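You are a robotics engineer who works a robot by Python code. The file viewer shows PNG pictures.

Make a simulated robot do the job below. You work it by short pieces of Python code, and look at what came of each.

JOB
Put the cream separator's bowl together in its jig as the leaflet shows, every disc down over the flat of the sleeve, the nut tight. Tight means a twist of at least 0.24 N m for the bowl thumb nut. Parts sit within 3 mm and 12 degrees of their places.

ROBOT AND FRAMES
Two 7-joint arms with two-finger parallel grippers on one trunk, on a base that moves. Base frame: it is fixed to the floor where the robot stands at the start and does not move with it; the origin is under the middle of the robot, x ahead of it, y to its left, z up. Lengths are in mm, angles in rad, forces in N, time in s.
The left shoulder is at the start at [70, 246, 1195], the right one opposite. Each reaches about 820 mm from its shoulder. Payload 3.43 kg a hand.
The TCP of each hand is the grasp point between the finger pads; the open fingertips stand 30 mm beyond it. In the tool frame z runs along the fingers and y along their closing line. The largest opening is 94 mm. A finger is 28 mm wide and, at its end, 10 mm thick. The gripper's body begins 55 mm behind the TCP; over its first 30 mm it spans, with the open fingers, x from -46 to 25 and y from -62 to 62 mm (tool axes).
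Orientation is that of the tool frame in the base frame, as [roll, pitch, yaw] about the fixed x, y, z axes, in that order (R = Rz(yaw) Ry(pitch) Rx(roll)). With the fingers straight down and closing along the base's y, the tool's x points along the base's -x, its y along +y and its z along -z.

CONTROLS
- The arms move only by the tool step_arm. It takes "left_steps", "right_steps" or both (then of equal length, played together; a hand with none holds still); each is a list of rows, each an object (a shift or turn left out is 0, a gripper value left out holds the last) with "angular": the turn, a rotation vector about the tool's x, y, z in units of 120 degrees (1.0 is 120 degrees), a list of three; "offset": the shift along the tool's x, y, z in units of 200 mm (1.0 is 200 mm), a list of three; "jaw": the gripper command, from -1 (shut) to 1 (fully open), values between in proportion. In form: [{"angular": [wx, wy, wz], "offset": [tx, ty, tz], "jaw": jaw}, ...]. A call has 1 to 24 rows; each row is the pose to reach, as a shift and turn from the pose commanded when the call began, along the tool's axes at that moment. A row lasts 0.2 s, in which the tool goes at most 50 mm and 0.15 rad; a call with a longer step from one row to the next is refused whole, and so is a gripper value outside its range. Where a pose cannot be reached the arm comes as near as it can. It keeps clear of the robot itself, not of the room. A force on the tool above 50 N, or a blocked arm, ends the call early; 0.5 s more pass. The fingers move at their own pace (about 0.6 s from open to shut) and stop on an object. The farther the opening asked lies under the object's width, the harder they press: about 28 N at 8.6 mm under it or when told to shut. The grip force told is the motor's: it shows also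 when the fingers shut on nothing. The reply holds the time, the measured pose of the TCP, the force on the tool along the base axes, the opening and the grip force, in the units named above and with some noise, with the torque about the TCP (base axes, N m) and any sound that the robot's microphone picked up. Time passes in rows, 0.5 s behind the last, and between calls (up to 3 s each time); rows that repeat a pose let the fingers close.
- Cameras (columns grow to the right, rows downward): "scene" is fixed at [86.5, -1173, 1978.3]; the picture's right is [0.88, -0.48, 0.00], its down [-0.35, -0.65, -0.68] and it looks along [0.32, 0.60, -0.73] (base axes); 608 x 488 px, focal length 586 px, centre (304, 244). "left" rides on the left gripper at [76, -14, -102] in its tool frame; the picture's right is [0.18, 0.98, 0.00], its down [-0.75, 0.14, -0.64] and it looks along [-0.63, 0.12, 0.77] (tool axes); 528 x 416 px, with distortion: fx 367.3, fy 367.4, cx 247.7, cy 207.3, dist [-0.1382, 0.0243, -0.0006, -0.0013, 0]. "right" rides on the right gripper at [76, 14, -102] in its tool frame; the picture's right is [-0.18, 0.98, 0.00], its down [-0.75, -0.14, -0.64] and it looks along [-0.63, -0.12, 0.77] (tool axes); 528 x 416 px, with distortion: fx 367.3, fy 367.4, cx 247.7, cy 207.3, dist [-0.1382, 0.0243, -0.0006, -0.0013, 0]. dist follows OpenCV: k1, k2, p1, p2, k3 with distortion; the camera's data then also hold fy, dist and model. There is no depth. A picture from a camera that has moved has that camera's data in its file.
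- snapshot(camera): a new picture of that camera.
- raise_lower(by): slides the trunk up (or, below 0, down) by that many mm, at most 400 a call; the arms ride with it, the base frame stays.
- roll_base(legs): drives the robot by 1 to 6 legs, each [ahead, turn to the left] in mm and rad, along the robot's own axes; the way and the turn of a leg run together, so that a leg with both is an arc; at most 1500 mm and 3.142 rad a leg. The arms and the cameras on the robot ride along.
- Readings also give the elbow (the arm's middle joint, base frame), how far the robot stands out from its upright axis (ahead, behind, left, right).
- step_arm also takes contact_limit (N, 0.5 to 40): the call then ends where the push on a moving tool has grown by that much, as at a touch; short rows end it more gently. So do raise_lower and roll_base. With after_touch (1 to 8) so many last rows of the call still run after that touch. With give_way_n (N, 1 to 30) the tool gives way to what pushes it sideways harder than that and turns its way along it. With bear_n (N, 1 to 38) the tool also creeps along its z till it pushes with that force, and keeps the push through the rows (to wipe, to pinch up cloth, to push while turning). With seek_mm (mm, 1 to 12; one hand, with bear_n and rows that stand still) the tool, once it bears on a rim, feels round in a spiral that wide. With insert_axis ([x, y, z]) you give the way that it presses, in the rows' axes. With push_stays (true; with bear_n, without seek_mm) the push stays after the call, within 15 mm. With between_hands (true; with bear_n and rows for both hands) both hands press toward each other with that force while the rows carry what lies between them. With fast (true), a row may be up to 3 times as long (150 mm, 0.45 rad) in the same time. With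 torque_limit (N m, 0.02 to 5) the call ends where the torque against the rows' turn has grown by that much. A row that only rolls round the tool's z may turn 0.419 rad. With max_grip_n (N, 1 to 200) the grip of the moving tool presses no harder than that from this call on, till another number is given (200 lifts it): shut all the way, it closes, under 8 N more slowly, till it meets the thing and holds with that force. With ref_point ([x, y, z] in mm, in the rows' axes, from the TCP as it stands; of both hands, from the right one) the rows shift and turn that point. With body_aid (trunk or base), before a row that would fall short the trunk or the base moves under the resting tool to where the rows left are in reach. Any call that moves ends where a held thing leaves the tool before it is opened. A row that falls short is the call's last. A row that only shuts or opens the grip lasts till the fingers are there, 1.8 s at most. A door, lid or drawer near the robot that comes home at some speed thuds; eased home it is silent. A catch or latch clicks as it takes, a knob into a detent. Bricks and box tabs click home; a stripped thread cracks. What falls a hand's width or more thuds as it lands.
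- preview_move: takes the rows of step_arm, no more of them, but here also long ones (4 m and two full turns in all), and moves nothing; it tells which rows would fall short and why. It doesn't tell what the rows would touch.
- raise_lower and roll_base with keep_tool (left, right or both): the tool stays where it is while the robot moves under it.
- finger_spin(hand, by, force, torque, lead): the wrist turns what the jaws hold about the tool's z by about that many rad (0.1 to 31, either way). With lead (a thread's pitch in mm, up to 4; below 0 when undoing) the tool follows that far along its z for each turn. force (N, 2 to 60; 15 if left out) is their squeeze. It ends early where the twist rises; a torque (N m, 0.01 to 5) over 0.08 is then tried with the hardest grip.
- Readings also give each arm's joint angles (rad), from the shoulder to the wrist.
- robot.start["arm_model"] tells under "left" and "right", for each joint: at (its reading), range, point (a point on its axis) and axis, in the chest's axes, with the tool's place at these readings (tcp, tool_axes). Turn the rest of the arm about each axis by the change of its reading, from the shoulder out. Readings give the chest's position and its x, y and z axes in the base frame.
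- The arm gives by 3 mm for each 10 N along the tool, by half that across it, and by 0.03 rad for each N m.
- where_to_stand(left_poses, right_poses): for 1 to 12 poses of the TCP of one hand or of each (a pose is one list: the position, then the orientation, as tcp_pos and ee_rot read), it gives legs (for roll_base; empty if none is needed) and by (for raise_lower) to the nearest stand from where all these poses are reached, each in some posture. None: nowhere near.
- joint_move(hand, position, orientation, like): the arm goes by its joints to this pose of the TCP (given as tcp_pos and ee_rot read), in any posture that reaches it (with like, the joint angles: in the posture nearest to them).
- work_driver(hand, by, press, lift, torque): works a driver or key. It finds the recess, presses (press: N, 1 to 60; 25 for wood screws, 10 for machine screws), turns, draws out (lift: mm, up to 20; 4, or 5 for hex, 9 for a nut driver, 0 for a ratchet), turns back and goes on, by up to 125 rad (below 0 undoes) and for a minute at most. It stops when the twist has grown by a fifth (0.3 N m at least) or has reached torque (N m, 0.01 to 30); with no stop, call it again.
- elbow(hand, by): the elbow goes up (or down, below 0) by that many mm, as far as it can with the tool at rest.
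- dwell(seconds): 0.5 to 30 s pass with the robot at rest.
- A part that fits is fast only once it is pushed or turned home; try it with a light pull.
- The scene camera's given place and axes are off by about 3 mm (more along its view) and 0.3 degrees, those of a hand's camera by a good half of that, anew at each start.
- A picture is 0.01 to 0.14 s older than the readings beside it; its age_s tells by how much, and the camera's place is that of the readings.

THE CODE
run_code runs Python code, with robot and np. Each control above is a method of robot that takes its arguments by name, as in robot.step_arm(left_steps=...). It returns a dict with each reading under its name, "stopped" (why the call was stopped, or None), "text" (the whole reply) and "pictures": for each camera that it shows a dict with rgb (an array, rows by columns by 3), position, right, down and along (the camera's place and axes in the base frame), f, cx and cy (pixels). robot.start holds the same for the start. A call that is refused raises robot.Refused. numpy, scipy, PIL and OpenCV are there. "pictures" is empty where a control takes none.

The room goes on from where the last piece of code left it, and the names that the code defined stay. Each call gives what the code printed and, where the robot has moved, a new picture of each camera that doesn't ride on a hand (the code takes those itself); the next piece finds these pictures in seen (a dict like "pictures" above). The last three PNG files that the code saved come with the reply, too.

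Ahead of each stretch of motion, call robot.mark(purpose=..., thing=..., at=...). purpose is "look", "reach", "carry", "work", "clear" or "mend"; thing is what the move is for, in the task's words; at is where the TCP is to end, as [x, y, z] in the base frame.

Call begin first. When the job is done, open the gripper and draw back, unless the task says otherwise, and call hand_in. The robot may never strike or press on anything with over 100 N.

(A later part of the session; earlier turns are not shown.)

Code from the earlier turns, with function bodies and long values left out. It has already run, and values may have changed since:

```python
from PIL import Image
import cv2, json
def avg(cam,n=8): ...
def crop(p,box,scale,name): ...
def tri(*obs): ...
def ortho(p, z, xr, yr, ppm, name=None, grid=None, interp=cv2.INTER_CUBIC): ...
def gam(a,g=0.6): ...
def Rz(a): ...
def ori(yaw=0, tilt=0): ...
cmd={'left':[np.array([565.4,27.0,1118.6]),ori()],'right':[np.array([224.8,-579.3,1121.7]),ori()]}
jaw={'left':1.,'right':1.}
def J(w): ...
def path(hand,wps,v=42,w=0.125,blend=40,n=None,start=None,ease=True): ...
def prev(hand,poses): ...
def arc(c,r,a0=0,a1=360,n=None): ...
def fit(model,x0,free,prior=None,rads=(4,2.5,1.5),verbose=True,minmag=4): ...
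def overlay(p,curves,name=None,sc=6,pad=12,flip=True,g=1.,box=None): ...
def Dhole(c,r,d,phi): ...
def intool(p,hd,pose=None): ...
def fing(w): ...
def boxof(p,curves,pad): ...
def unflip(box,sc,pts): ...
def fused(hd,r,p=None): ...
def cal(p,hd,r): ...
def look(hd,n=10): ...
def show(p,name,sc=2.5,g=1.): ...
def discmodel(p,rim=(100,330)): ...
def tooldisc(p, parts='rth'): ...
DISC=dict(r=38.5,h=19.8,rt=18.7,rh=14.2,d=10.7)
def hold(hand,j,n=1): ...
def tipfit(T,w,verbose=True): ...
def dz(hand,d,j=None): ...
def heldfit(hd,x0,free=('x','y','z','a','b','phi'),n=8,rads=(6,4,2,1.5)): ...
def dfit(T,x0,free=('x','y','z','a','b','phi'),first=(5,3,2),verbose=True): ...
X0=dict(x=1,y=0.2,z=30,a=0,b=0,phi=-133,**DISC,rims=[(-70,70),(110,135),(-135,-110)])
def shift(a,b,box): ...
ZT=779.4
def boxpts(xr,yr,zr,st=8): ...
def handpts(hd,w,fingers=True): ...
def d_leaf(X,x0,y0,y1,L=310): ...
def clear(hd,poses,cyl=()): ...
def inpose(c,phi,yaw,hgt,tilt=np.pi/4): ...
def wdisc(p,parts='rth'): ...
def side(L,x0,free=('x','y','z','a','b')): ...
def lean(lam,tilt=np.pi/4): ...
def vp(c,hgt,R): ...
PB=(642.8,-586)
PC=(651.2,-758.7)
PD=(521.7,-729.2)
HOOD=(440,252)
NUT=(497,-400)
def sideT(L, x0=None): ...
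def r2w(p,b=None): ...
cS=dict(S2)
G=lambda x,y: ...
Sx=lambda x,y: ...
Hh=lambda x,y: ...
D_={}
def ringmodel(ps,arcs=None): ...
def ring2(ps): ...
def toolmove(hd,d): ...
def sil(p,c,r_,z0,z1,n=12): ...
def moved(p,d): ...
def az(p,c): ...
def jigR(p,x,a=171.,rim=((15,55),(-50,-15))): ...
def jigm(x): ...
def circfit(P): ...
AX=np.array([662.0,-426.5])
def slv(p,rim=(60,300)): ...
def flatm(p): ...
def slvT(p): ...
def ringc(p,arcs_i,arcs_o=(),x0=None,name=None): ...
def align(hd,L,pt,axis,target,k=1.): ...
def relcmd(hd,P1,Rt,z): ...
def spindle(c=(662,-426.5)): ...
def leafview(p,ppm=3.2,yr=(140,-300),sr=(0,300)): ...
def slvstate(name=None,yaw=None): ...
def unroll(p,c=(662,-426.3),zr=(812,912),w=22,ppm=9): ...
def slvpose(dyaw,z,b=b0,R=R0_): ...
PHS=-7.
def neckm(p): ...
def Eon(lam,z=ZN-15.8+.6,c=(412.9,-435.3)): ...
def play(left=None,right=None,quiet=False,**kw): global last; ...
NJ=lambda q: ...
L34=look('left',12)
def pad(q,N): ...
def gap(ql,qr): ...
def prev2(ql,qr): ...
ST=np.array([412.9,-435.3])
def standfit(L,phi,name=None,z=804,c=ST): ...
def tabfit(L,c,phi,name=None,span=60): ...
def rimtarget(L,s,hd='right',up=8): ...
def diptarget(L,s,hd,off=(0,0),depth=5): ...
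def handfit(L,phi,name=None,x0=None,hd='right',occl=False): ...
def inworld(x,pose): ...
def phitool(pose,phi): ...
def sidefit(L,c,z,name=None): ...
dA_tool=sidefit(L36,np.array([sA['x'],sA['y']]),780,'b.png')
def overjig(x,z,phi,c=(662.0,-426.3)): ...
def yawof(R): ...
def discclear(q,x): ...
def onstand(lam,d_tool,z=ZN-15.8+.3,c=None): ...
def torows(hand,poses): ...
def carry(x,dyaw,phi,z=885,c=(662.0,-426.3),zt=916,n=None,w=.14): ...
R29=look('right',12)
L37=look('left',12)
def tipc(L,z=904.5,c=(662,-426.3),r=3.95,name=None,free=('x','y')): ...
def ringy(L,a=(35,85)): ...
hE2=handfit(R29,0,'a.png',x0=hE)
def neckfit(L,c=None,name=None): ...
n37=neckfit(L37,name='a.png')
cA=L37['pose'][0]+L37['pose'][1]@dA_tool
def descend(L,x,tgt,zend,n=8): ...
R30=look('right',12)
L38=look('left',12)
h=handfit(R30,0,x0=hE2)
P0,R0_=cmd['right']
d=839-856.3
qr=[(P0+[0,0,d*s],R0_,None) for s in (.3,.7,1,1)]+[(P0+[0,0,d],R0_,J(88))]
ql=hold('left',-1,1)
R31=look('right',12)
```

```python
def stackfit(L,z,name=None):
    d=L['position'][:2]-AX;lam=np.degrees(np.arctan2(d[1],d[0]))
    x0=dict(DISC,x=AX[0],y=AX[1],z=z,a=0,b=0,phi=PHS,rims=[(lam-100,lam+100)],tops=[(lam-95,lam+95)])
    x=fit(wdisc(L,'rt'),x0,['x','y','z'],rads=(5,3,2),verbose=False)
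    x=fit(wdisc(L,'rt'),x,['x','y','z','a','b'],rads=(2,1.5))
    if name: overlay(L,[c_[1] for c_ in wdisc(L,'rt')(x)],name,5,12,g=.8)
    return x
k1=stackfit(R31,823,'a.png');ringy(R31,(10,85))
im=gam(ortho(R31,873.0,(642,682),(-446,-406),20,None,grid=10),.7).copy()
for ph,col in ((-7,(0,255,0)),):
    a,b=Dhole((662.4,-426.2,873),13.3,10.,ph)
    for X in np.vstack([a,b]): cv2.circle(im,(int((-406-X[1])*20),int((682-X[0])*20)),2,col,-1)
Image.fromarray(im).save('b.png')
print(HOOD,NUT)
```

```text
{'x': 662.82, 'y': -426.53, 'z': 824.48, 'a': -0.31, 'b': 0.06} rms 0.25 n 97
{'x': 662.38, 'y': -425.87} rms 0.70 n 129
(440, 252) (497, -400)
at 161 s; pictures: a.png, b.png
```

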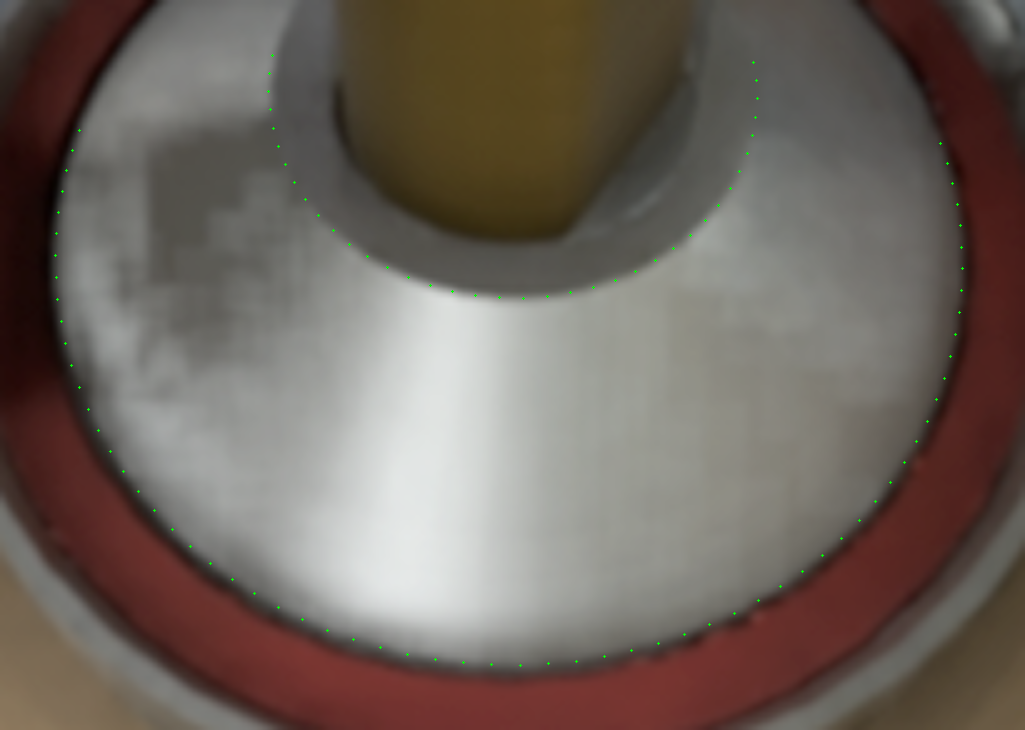

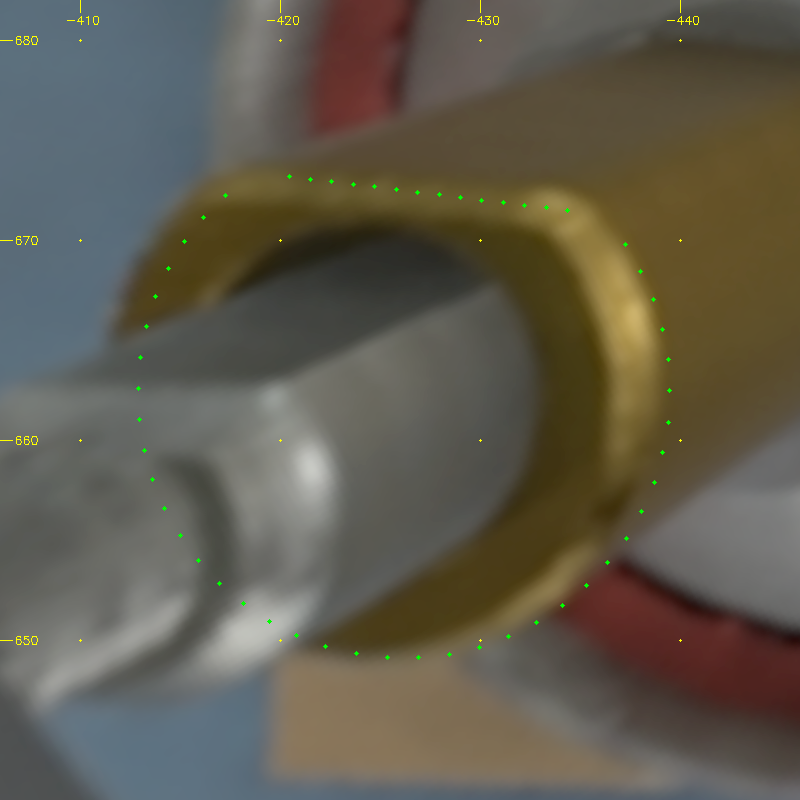

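```python
PHS=-5.5;AXD=np.array([662.0,-426.4])
P0,R0_=cmd['left'];RH=ori(np.radians(0))
ql=path('left',[(P0+[0,0,26],R0_,-1),(P0+[10,130,90],ori(np.radians(-85),np.radians(33)),J(20)),(np.array([440,150,975.]),ori(np.radians(-12),np.radians(5)),J(80)),(np.array([440,252,925.]),RH,J(80))],v=44,w=.135,blend=60)
def tostand(psi,j=92):
    P0,R0_=cmd['right'];y0=yawof(R0_);y0=y0+360 if y0<-135 else y0;Rg=ori(np.radians(psi))
    return path('right',[(np.r_[P0[:2],946],ori(np.radians(y0+(psi-y0)*.12)),J(j)),(np.r_[ST+[60,0],925],ori(np.radians(y0+(psi-y0)*.88)),J(j)),(np.r_[ST+[1,0],866],Rg,J(j))],v=38,w=.135,blend=30)
qr=tostand(52.3)
print(len(ql),len(qr),gap(ql,qr));prev2(ql,qr)
clear('left',ql,[((631,88),30,181),((440,252),48,75)]);clear('right',qr[3:],[(AX,8,125)]);
```

```text
19 14 [118. 126. 133. 136. 151. 167. 192. 218. 243. 274. 304. 336. 373. 412. 451. 490. 529. 556. 569.]
left hand would fall short: row 5, 6, 7, 8, 9, 10, 11, 12, 13, 14, 15, 16, 17, 18, 19 (row 5: joint 4 at its end (1 is at the shoulder); short by 7.0 mm and 0.017 rad; another posture of the arm reaches the last pose; with body_aid the robot looks for a place from which the rows are in reach)
min clear: leaflet1, leaflet2, table, body-table, cyl [342.2 294.3  59.9  79.9 127.1  40.6]
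min clear: leaflet1, leaflet2, table, body-table, cyl [200.  126.7  56.6 141.6   5.9]
at 161 s; pictures: scene
```

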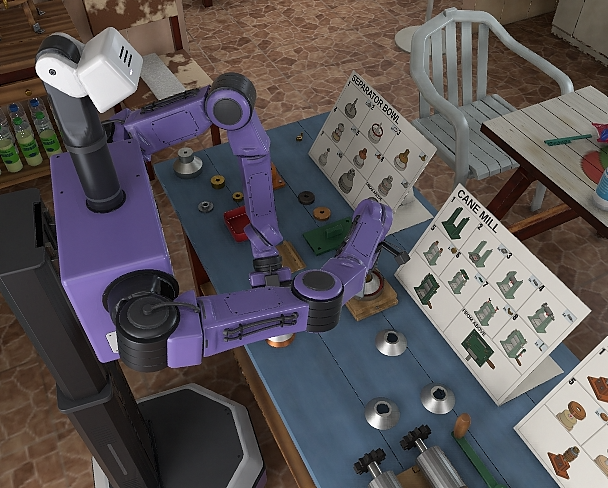

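```python
def tostand(psi,j=92):
    P0,R0_=cmd['right'];y0=yawof(R0_);y0=y0+360 if y0<-135 else y0;Rg=ori(np.radians(psi))
    return path('right',[(np.r_[P0[:2],958],ori(np.radians(y0+(psi-y0)*.12)),J(j)),(np.r_[ST+[60,0],935],ori(np.radians(y0+(psi-y0)*.88)),J(j)),(np.r_[ST+[1,0],866],Rg,J(j))],v=38,w=.135,blend=30)
qr=tostand(52.3)
O=lambda y,t=0:ori(np.radians(y),np.radians(t))
ql=path('left',[(P0+[0,0,26],R0_,-1),(np.array([480,-290,885.]),O(-92,36),J(10)),(np.array([545,-90,895.]),O(-55,16),J(40)),(np.array([500,130,935.]),O(-14,2),J(80)),(np.array([440,252,925.]),RH,J(80))],v=44,w=.135,blend=70)
print(len(ql),len(qr),gap(ql,qr));prev2(ql,qr)
clear('left',ql,[((631,88),25,181),((440,252),48,75),((631,88),60,30)]);clear('right',qr[3:],[(AX,8,125)]);
```

```text
20 14 [118. 116. 122. 128. 131. 145. 166. 185. 214. 244. 275. 310. 346. 382. 417. 453. 491. 529. 556. 569.]
every row is in reach
min clear: leaflet1, leaflet2, table, body-table, cyl [248.  292.1  60.4  80.4  41.3  40.6  80.9]
min clear: leaflet1, leaflet2, table, body-table, cyl [202.  129.3  56.6 141.6  17.2]
at 161 s; pictures: scene
```

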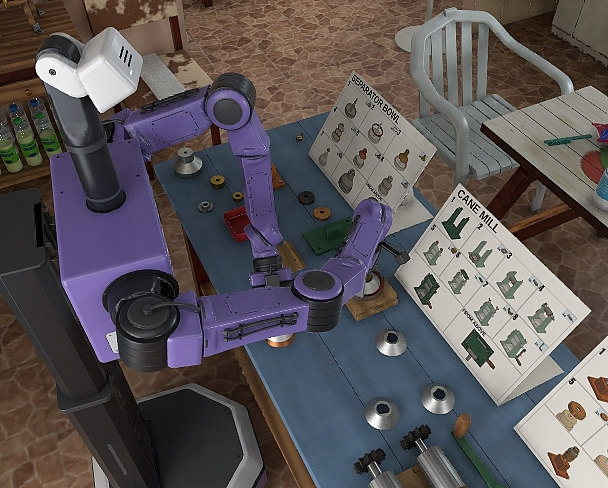

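```python
ql=path('left',[(P0+[0,0,26],R0_,-1),(np.array([480,-290,885.]),O(-92,36),J(10)),(np.array([542,-100,895.]),O(-55,16),J(40)),(np.array([485,120,935.]),O(-14,2),J(80)),(np.array([440,252,925.]),RH,J(80))],v=44,w=.135,blend=70)
prev2(ql,qr);clear('left',ql,[((631,88),25,181)])
robot.mark(purpose='reach',thing='steel disc',at=[413,-435,826])
r=play(left=ql,right=qr)
R32=look('right',12);sA2=standfit(R32,277.3,'a.png')
L39=look('left',12);show(L39,'b.png',2.5,.8)
```

```text
every row is in reach
min clear: leaflet1, leaflet2, table, body-table, cyl [251.7 292.1  60.5  80.5  53. ]
left tcp [440.9 251.3 924.3] cmd [440. 252. 925.] yaw 0.000 z [   -1.    -3. -1000.] F [-1.4, -0.3, -0.5] T [-0.02, -0.01, -0.01] w 80.4 g 0.0
right tcp [ 412.6 -437.   867.2] cmd [ 413.9 -435.3  866. ] yaw 0.913 z [    1.     3. -1000.] F [1.0, 0.5, 0.4] T [0.02, 0.01, -0.01] w 93.4 g 0.0
t 165.9 stopped: None ["left joints allow a turn about the tool's z of: [2.443, -4.363]", "right joints allow a turn about the tool's z of: [2.094, -4.014]"]
right fused-cmd [-0.11 -2.03  1.25] [ 1.23 -1.5   0.1 ]
{'x': 414.28, 'y': -436.32, 'z': 804.05, 'a': -0.27, 'b': 0.3, 'phi': 277.69} rms 0.21 n 198
left fused-cmd [-0.19 -1.13 -0.87] [-2.42  0.74  0.77]
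at 166 s; pictures: scene, a.png, b.png
```

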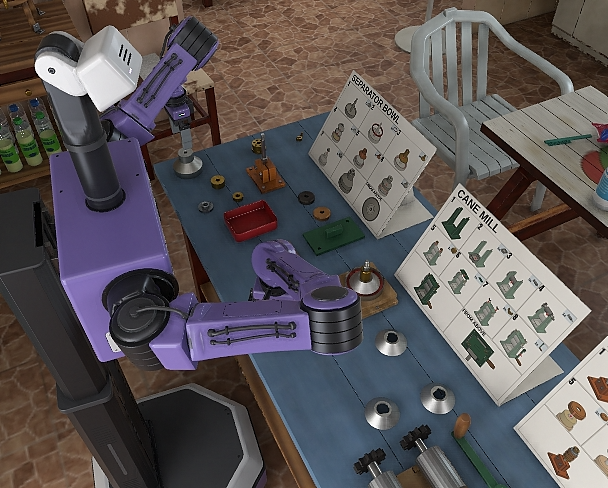

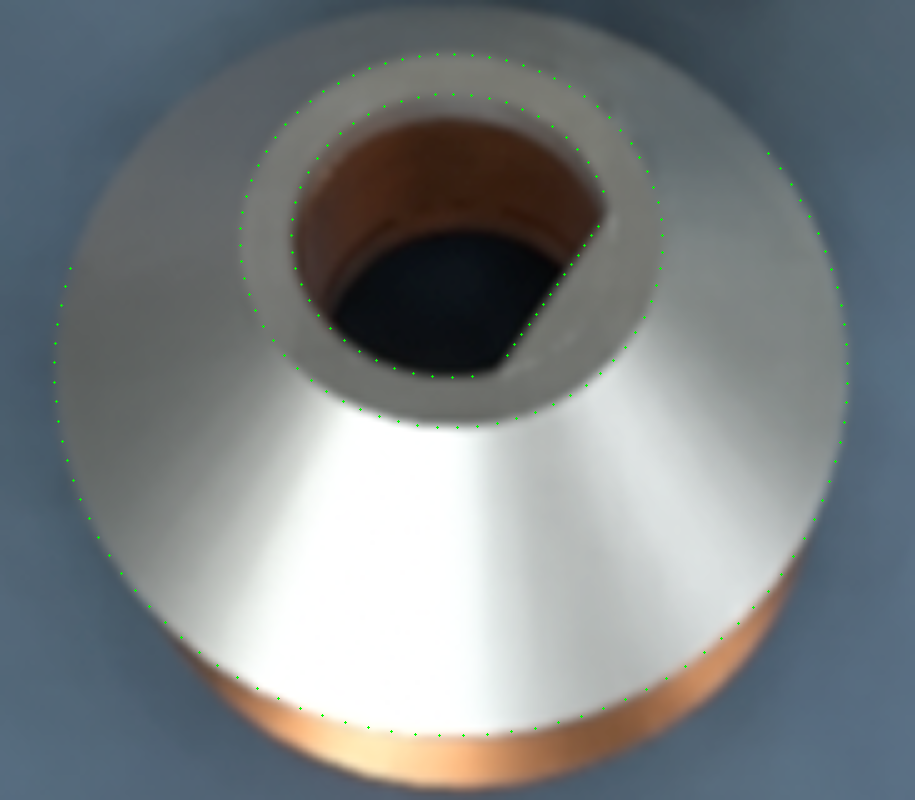

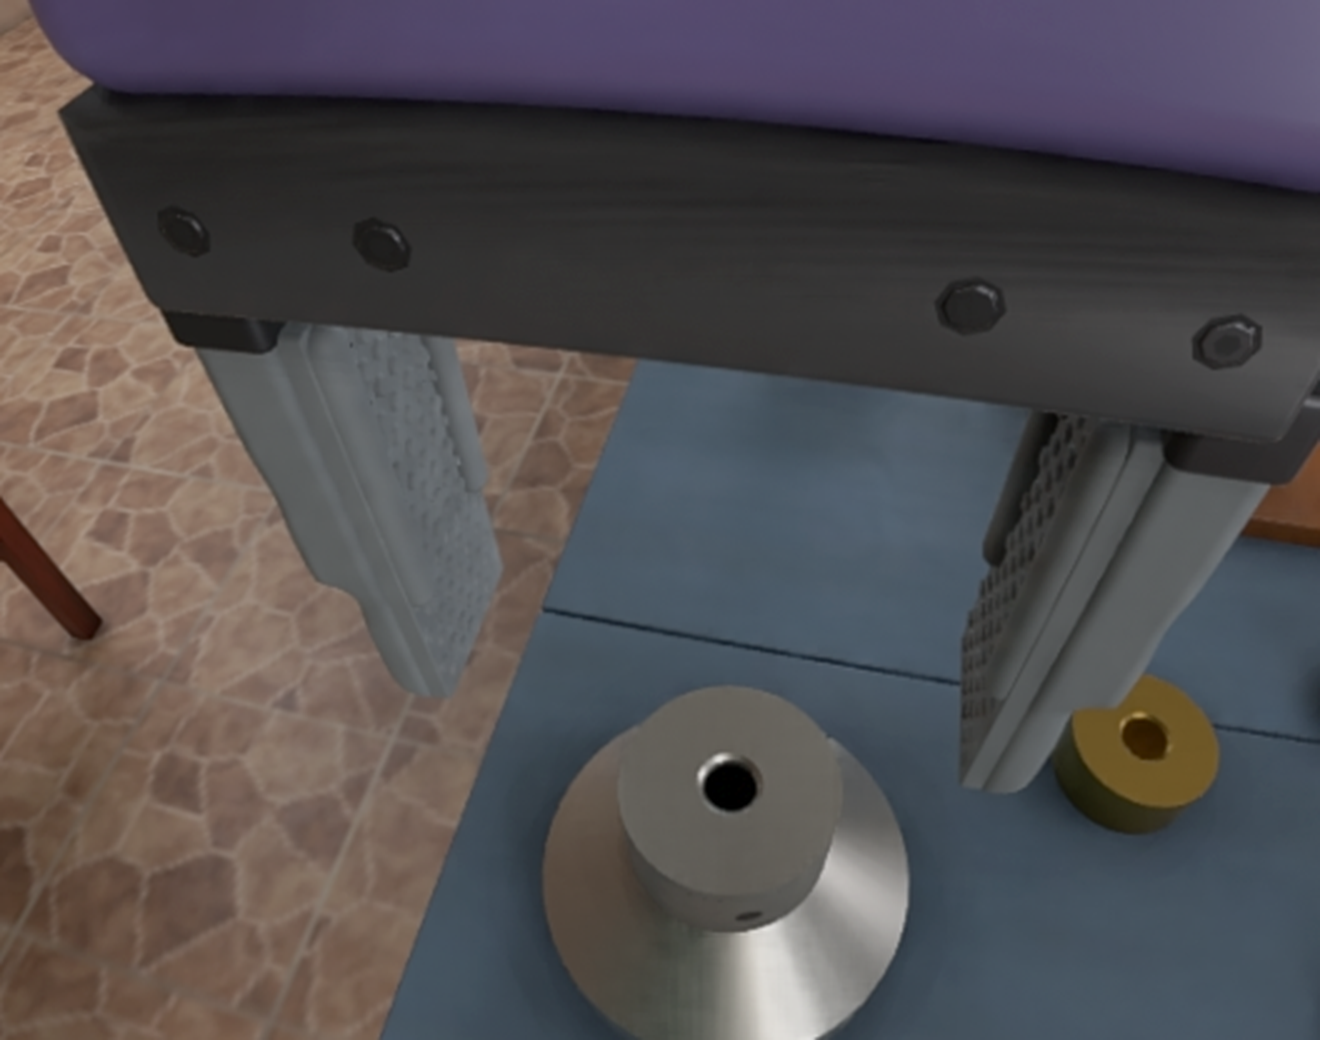

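```python
def takeandcarry(L,s,dyaw):
    Pg=rimtarget(L,s,up=8.2);P0,Rg=cmd['right']
    q=path('right',[(np.r_[Pg[:2],850],Rg,J(92)),(Pg,Rg,J(86))],v=17,blend=8)
    q+=[(Pg,Rg,J(79)),(Pg,Rg,J(62))]
    x=dict(X0,x=.3,y=.25,z=21.6,a=0,b=0,phi=phitool(L['pose'],s['phi']))
    keep=list(cmd['right']);cmd['right']=[Pg,Rg]
    q2=carry(x,dyaw,PHS,c=AXD);cmd['right']=keep
    return q,q2,x
q1,q2,xp=takeandcarry(R32,sA2,77);print(len(q1),len(q2));discclear(q2,xp);prev('right',q1+q2)
r=play(right=q1)
if 70<r['right_width']<78:
    robot.mark(purpose='carry',thing='steel disc',at=[662,-426,860])
    r=play(right=q2)
    R33=look('right',12);hA=handfit(R33,0,'a.png',x0=dfit(intool(R33,'right'),dict(xp,rims=[(-75,75)]),verbose=False));print(inworld(hA,R33['pose']))
    c33=ringy(R33,(10,85));t33=tipc(R33,c=c33+[.4,0],z=904.8,name='b.png')
```

```text
7 12
[[248. 234. 209. 184. 159. 132. 100.  69.  37.   6.   0.   0.]
 [819. 842. 861. 881. 900. 915. 919. 919. 920. 918. 896. 885.]
 [  1.  15.  40.  65.  90. 118. 149. 180. 212. 243. 249. 249.]]
every row is in reach
right tcp [ 414.5 -433.9  824.5] cmd [ 414.39 -434.29  824.61] yaw 0.913 z [    0.    -0. -1000.] F [0.0, 0.7, 0.2] T [0.0, -0.01, -0.03] w 74.8 g 27.6
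t 167.7 stopped: None ["right joints allow a turn about the tool's z of: [2.094, -4.014]"]
right tcp [ 663.  -428.   907.6] cmd [ 662.   -426.01  906.6 ] yaw 2.254 z [   -1.     6. -1000.] F [1.1, 0.5, -0.7] T [0.02, 0.0, -0.01] w 74.8 g 27.5
t 170.7 stopped: None ["right joints allow a turn about the tool's z of: [4.538, -2.094]"]
right fused-cmd [ 0.7  -1.75  0.53] [ 5.02  1.04 -2.22]
{'x': 0.73, 'y': 0.24, 'z': 21.25, 'a': -0.27, 'b': 0.32, 'phi': -45.83} rms 0.40 n 152
(array([ 662.96, -428.38,  885.88]), array([0., 0., 1.]), np.float64(-5.173941681393705))
{'x': 661.99, 'y': -426.2} rms 0.47 n 135
{'x': 662.52, 'y': -426.22} rms 0.56 n 38
at 171 s; pictures: scene, a.png, b.png
```

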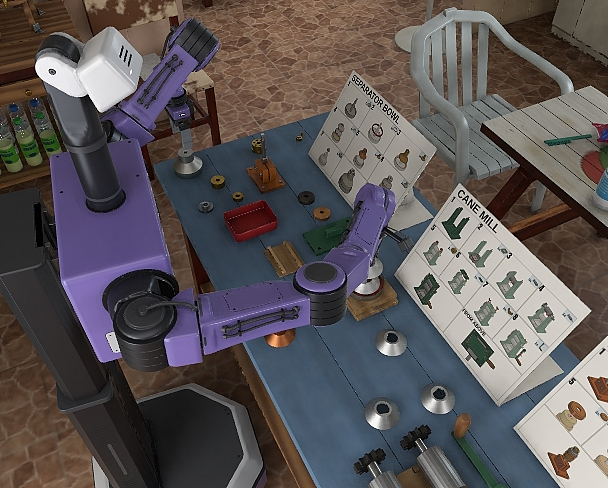

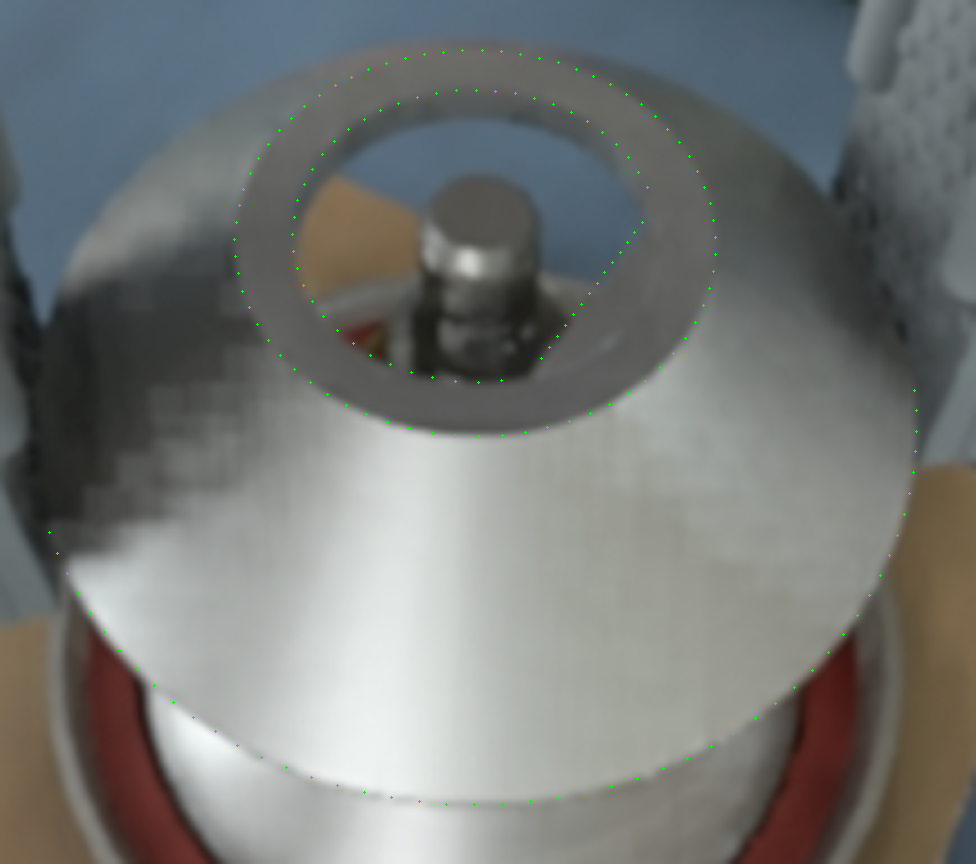

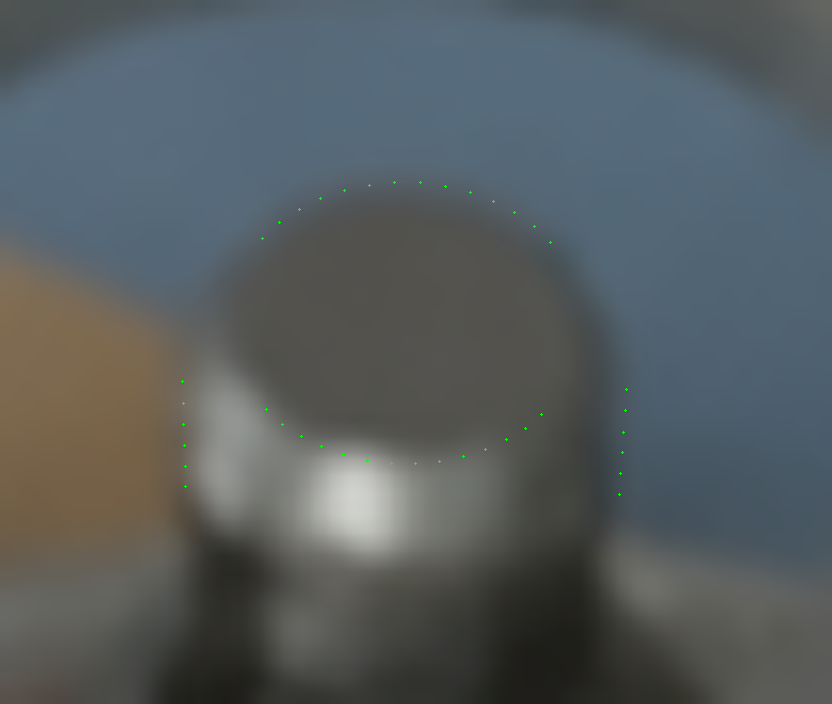

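```python
def descend(L,x,tgt,zend,n=7,k=.4,phi=None):
    c,a,f=inworld(x,L['pose']);P0,R0_=cmd['right'];err=(L['pose'][0]-P0)
    d=np.r_[tgt-c[:2]+(1-k)*err[:2],0];R=Rz(np.radians(((PHS if phi is None else phi)-f+180)%360-180))@R0_
    print('shift',d,'flat',f)
    zs=np.linspace(c[2]-6,zend,n)
    return [(P0+d+[0,0,z-c[2]+err[2]*.5],R,None) for z in zs]
def putdown(L,x,tgt,zend):
    q=descend(L,x,tgt,zend);r=play(right=q,contact_limit=3)
    if not r['stopped']: r=play(right=hold('right',J(88),1))
    return r
r=putdown(R33,hA,t33[:2],839.3)
R34=look('right',12);show(R34,'a.png',2,.8);k2=stackfit(R34,828)
```

```text
shift [-0.01  1.11  0.  ] flat -5.173941681393705
right tcp [ 662.2 -426.6  861.3] cmd [ 661.99 -424.9   860.28] yaw 2.252 z [   -1.     6. -1000.] F [-0.6, 0.2, 0.3] T [-0.02, 0.0, -0.03] w 74.8 g 28.0
t 173.1 stopped: None ["right joints allow a turn about the tool's z of: [4.538, -1.92]"]
right tcp [ 662.4 -426.4  861. ] cmd [ 661.99 -424.9   860.28] yaw 2.252 z [   -1.     6. -1000.] F [0.4, -0.1, 0.2] T [-0.01, 0.01, -0.02] w 87.9 g 0.1
t 173.7 stopped: None ["right joints allow a turn about the tool's z of: [4.538, -1.92]"]
right fused-cmd [ 0.95 -1.53  0.32] [ 4.99 -0.19  2.32]
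{'x': 663.16, 'y': -427.36, 'z': 828.47, 'a': -0.36, 'b': -0.19} rms 0.22 n 103
at 174 s; pictures: scene, a.png
```

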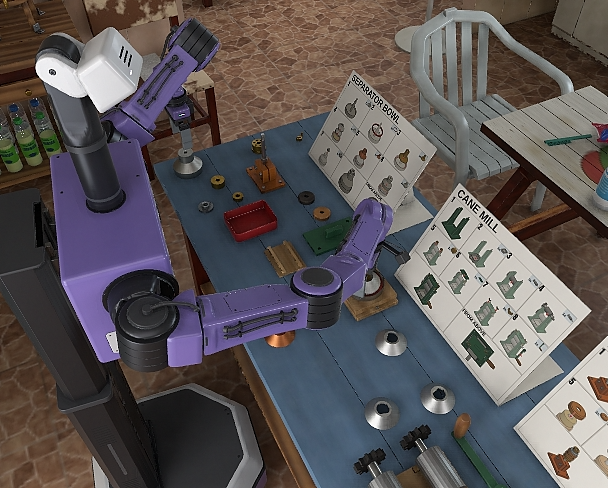

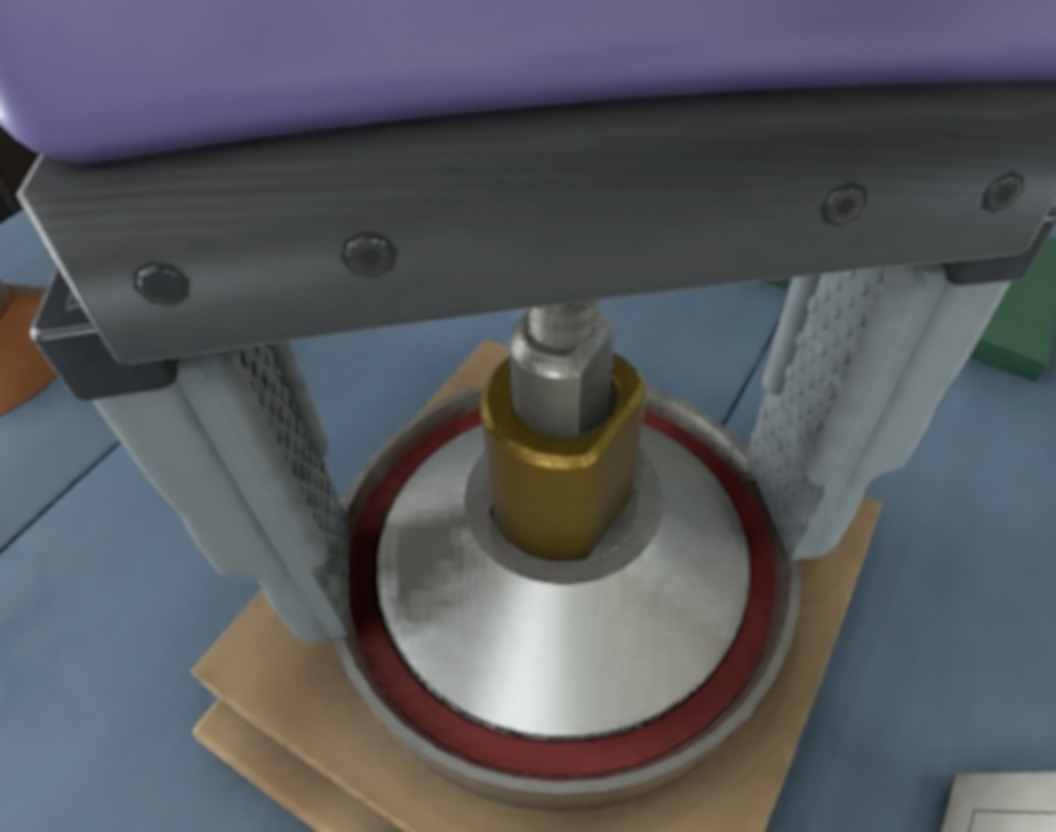

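```python
S2=dict(cS);S2['rgb']=avg('scene',20)['rgb']
print(D_)
for k,c in (('B',PB),('C',PC),('D',PD)):
    x=fit(wdisc(S2,'r'),dict(DISC,x=c[0],y=c[1],z=ZT,phi=0,rims=[(150,330)]),['x','y'],rads=(3,2))
ortho(S2,ZT,(330,830),(-1000,-500),2,'a.png',grid=50)
crop(S2,(330,380,520,488),6,'b.png')
for nm,uv_s,uv_l in (('gear1 top',(416,430),(314/2,338/2)),('crank top',(463,417),(202/2,302/2))):
    u=np.array([527-uv_l[0],415-uv_l[1]]);print(nm,tri((S2,np.array(uv_s,float)),(L34,u)))
```

```text
{'B': {'x': np.float64(642.8665478211652), 'y': np.float64(-584.0723462084289), 'z': 780.1999999999999, 'phi': 133.6, 'r': 38.5, 'h': 19.8, 'rt': 18.7, 'rh': 14.2, 'd': 10.7, 'rims': [(50, 310)]}, 'C': {'x': np.float64(651.8797848198906), 'y': np.float64(-756.2026682519196), 'z': 780.1999999999999, 'phi': 96.7, 'r': 38.5, 'h': 19.8, 'rt': 18.7, 'rh': 14.2, 'd': 10.7, 'rims': [(50, 310)]}, 'D': {'x': np.float64(522.3169802103029), 'y': np.float64(-727.1226117396984), 'z': 780.1999999999999, 'phi': -107.4, 'r': 38.5, 'h': 19.8, 'rt': 18.7, 'rh': 14.2, 'd': 10.7, 'rims': [(50, 310)]}}
{'x': 642.59, 'y': -586.42} rms 0.38 n 60
{'x': 651.14, 'y': -759.05} rms 0.09 n 60
{'x': 521.2, 'y': -729.63} rms 0.55 n 60
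gear1 top (array([ 537.26, -820.9 ,  850.5 ]), [0.6785230636433697, 1.0088896963288072])
crank top (array([ 628.72, -849.59,  866.97]), [0.30586154620771266, 0.4423758655482145])
at 174 s; pictures: a.png, b.png
```

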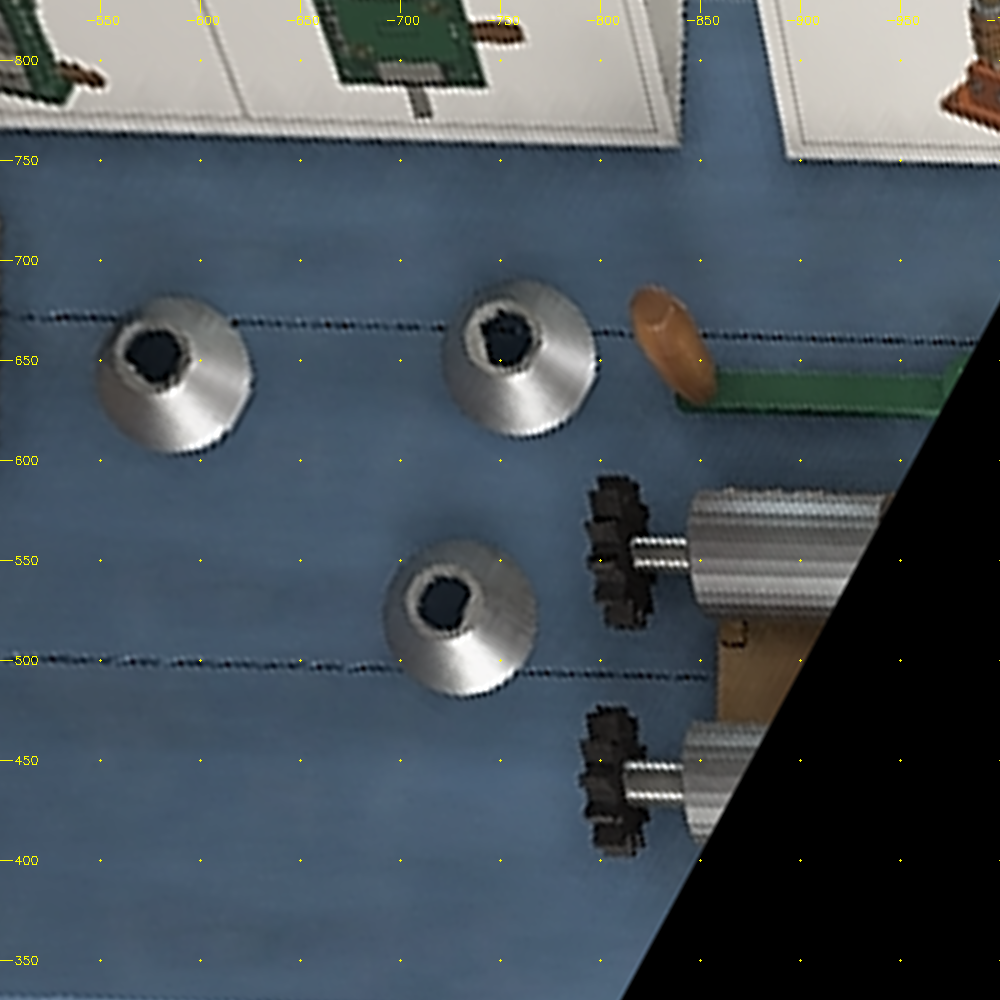

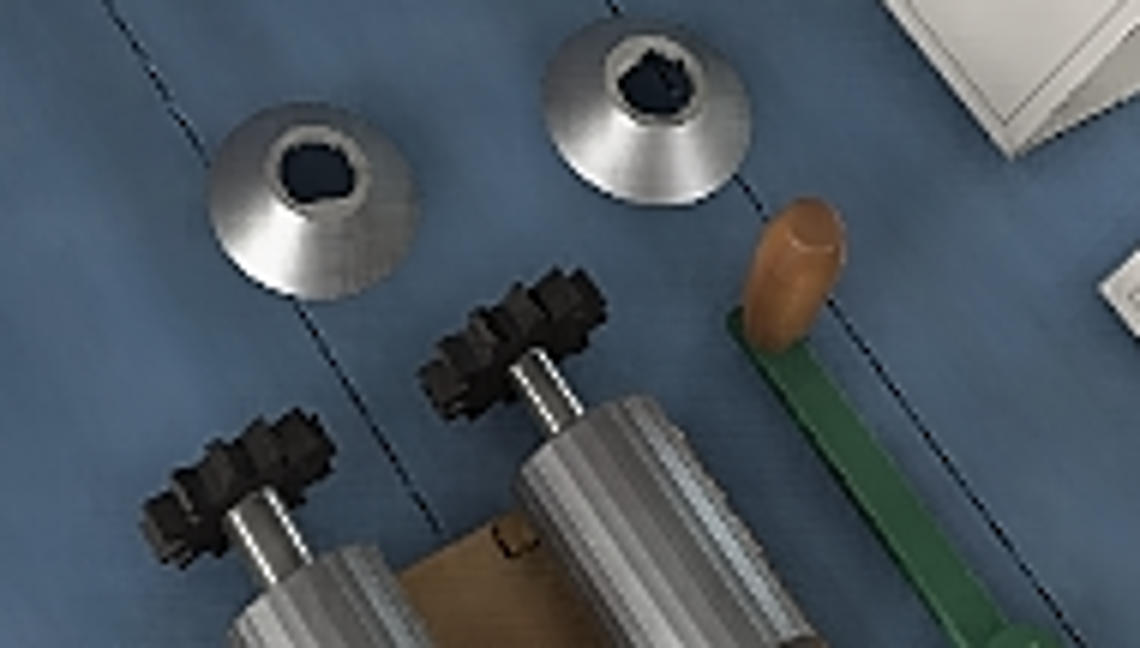

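```python
def dbox(X,lo,hi): return np.linalg.norm(np.maximum(0,np.maximum(np.array(lo)-X,X-np.array(hi))),axis=1).min()
def obst(q,hd='right'):
    o=[]
    for p,R,j in q:
        w=47*((jaw[hd] if j is None else j)+1);X=handpts(hd,w)@R.T+p
        o.append([dbox(X,(390,-1000,0),(575,-812,853)),dbox(X,(615,-864,0),(643,-836,869)),d_leaf(X,760,-845,-418),dbox(X,(600,-490,0),(724,-364,830)),dbox(X,(649,-440,0),(675,-413,905)),dbox(X,(480,-417,0),(514,-383,794))])
    print('gears,crank,leaflet,jig,spindle,nut',np.min(o,0).round())
B_=np.array([642.8,-585.3]);C_=np.array([651.5,-757.7]);Dd=np.array([521.9,-728.3])
for nm,c,ls in (('B',B_,(224,290,300,313)),('C',C_,(187,180,175,125)),('D',Dd,(163,170))):
    for l in ls:
        R=lean(l);print(nm,l,end=' ');obst([(vp(c,14,R),R,-1)])
def topick(c,lam,via=None):
    P0,R0_=cmd['right'];y0=yawof(R0_);y1=lam-180;R=lean(lam);Pe=vp(c,33,R)
    Pm=np.r_[(Pe*.8+P0*.2)[:2],930]
    return path('right',[(np.r_[P0[:2],958],O(y0+(y1-y0)*.1),J(88)),(Pm,O(y0+(y1-y0)*.75,32),J(20)),(Pe+[0,0,22],R,-1),(Pe,R,-1)],v=40,w=.135,blend=35)
for l in (290,298):
    q=topick(B_,l);print(len(q));obst(q[3:]);Rs_=lean(255)
    prev('right',q+[(vp(B_,14,lean(l)),lean(l),-1),(vp(B_,70,lean(l)),lean(l),-1),(vp(ST,70,Rs_),Rs_,-1),(vp(ST,38,Rs_),Rs_,-1)])
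```

```text
B 224 gears,crank,leaflet,jig,spindle,nut [ 95. 127. 102.  74. 124. 180.]
B 290 gears,crank,leaflet,jig,spindle,nut [106.  74.  64.  73. 123. 191.]
B 300 gears,crank,leaflet,jig,spindle,nut [126.  96.  46.  73. 123. 192.]
B 313 gears,crank,leaflet,jig,spindle,nut [146. 129.  21.  74. 125. 192.]
C 187 gears,crank,leaflet,jig,spindle,nut [  5.  11.  94. 215. 263. 299.]
C 180 gears,crank,leaflet,jig,spindle,nut [  3.  18.  95. 207. 257. 292.]
C 175 gears,crank,leaflet,jig,spindle,nut [  0.  22.  94. 201. 254. 286.]
C 125 gears,crank,leaflet,jig,spindle,nut [ 54.  58.  95. 102. 165. 189.]
D 163 gears,crank,leaflet,jig,spindle,nut [ 40. 120. 219. 199. 260. 238.]
D 170 gears,crank,leaflet,jig,spindle,nut [ 33. 121. 219. 205. 267. 244.]
11
gears,crank,leaflet,jig,spindle,nut [106.  74.  74.  73.  17. 169.]
right hand would fall short: row 12 (row 12: the arm is stretched; short by 15.0 mm and 0.0 rad; another posture of the arm reaches the last pose; with body_aid the robot looks for a place from which the rows are in reach)
11
gears,crank,leaflet,jig,spindle,nut [130.  91.  60.  73.  16. 170.]
right hand would fall short: row 10, 11, 12, 13 (row 10: the arm is stretched; short by 17.0 mm and 0.035 rad; another posture of the arm reaches the last pose; with body_aid the robot looks for a place from which the rows are in reach)
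at 174 s; pictures: scene
```

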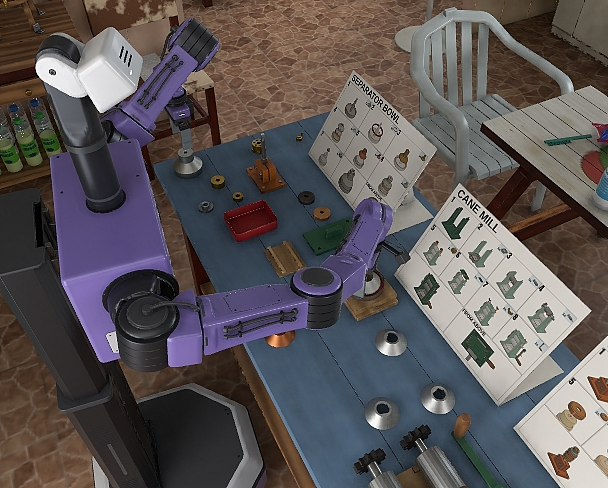

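```python
U=lambda a:np.array([np.cos(np.radians(a)),np.sin(np.radians(a))])
offB=-1.75*U(133.6)
q=topick(B_+offB,223.6);print(len(q));obst(q[3:]);l=223.6;Rs_=lean(224)
prev('right',q+[(vp(B_,14,lean(l)),lean(l),-1),(vp(B_,70,lean(l)),lean(l),-1),(vp(ST,70,Rs_),Rs_,-1),(vp(ST,38,Rs_),Rs_,-1)])
prev('right',q+[(vp(B_,14,lean(l)),lean(l),-1),(vp(B_,70,lean(l)),lean(l),-1),(vp(ST,70,lean(245)),lean(245),-1),(vp(ST,38,lean(245)),lean(245),-1)])
```

```text
16
gears,crank,leaflet,jig,spindle,nut [ 95. 132. 108.  76.  22. 162.]
every row is in reach
every row is in reach
at 174 s; pictures: scene
```

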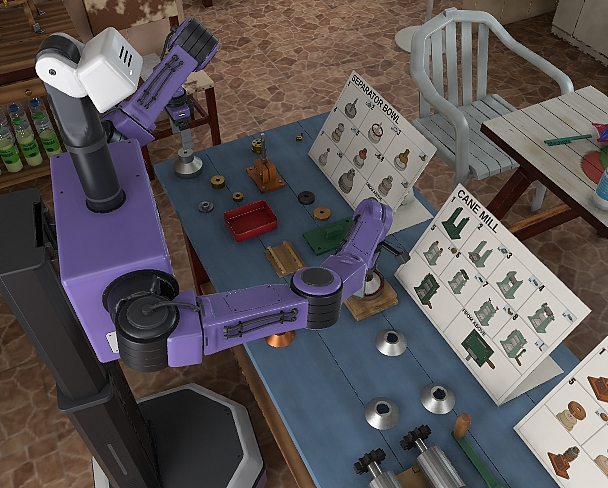

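```python
robot.mark(purpose='reach',thing='steel disc',at=vp(B_,15,lean(223.6)).round().tolist())
r=play(right=q)
R35=look('right',12);show(R35,'a.png',2,.8)
sB=tabfit(R35,B_,133.6,'b.png',span=45)
```

```text
right tcp [ 636.2 -594.7  844.5] cmd [ 635.81 -594.37  843.51] yaw 0.764 z [ 511.  494. -704.] F [-0.2, -0.6, -0.3] T [0.02, -0.03, -0.02] w 0.0 g 21.8
t 177.4 stopped: None ["right joints allow a turn about the tool's z of: [5.411, -2.618]"]
right fused-cmd [ 0.84 -0.44  0.45] [7.52 0.55 3.74]
{'x': 641.47, 'y': -583.09, 'z': 780.56} rms 0.22 n 87
vertex [ 644.8  -586.75  812.91]
at 177 s; pictures: scene, a.png, b.png
```

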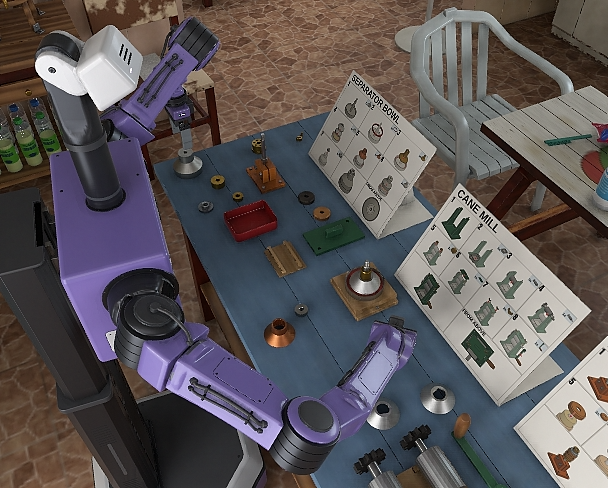

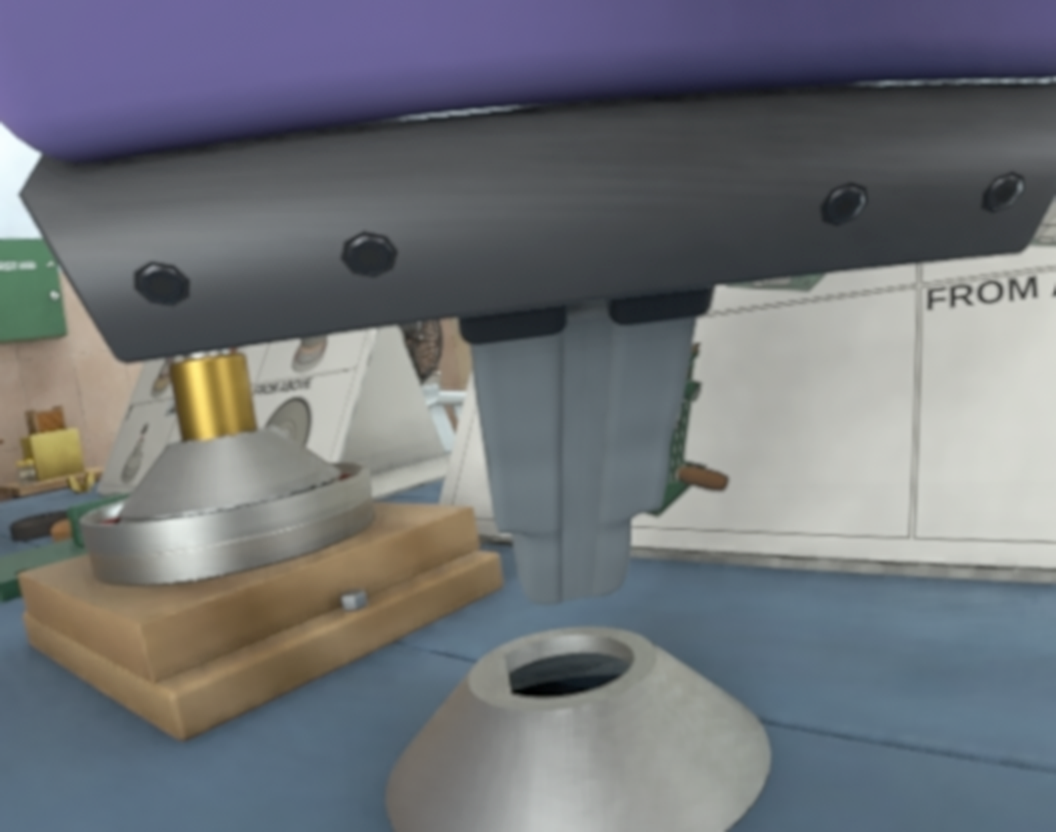

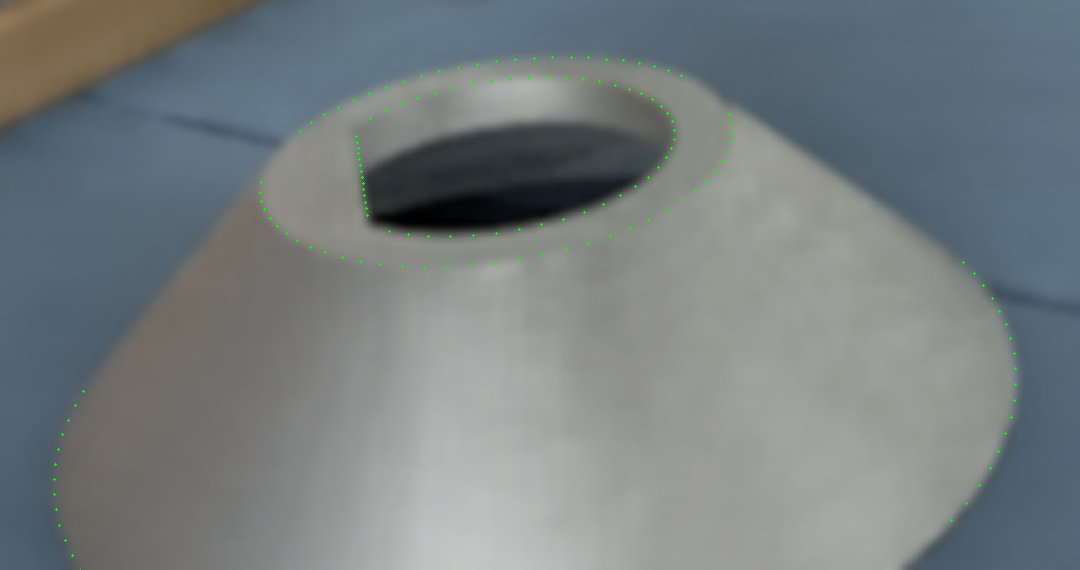

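```python
def dip(L,s,off,j):
    P0,R=cmd['right'];err=L['pose'][0]-P0
    Pd=diptarget(L,s,'right',off)+err*.4
    q=[(P0+(Pd-P0)*np.array([a,a,b]),R,-1) for a,b in ((.8,.25),(1,.62),(1,.9),(1,1),(1,1))]+[(Pd,R,J(j))]
    return play(right=q)
r=dip(R35,sB,offB,11)
R36=look('right',12);show(R36,'a.png',2,.8)
dB_tool=sidefit(R36,np.array([sB['x'],sB['y']]),780.5,'b.png');print(dB_tool)
```

```text
right tcp [ 635.  -593.7  826.1] cmd [ 634.03 -592.16  826.14] yaw 0.766 z [ 510.  495. -704.] F [-0.2, 0.0, -0.6] T [-0.01, 0.0, 0.02] w 6.3 g 0.1
t 183.5 stopped: None ["right joints allow a turn about the tool's z of: [5.411, -2.618]"]
right fused-cmd [ 0.75 -0.95  0.  ] [ 6.26 -0.2   5.45]
{'x': 641.1, 'y': -584.24, 'z': 780.61, 'a': 0.41, 'b': -0.63} rms 0.60 n 91
vertex-centre [ 1.84 -0.82] depth 5.33
[24.82  1.81 39.66]
at 184 s; pictures: scene, a.png, b.png
```

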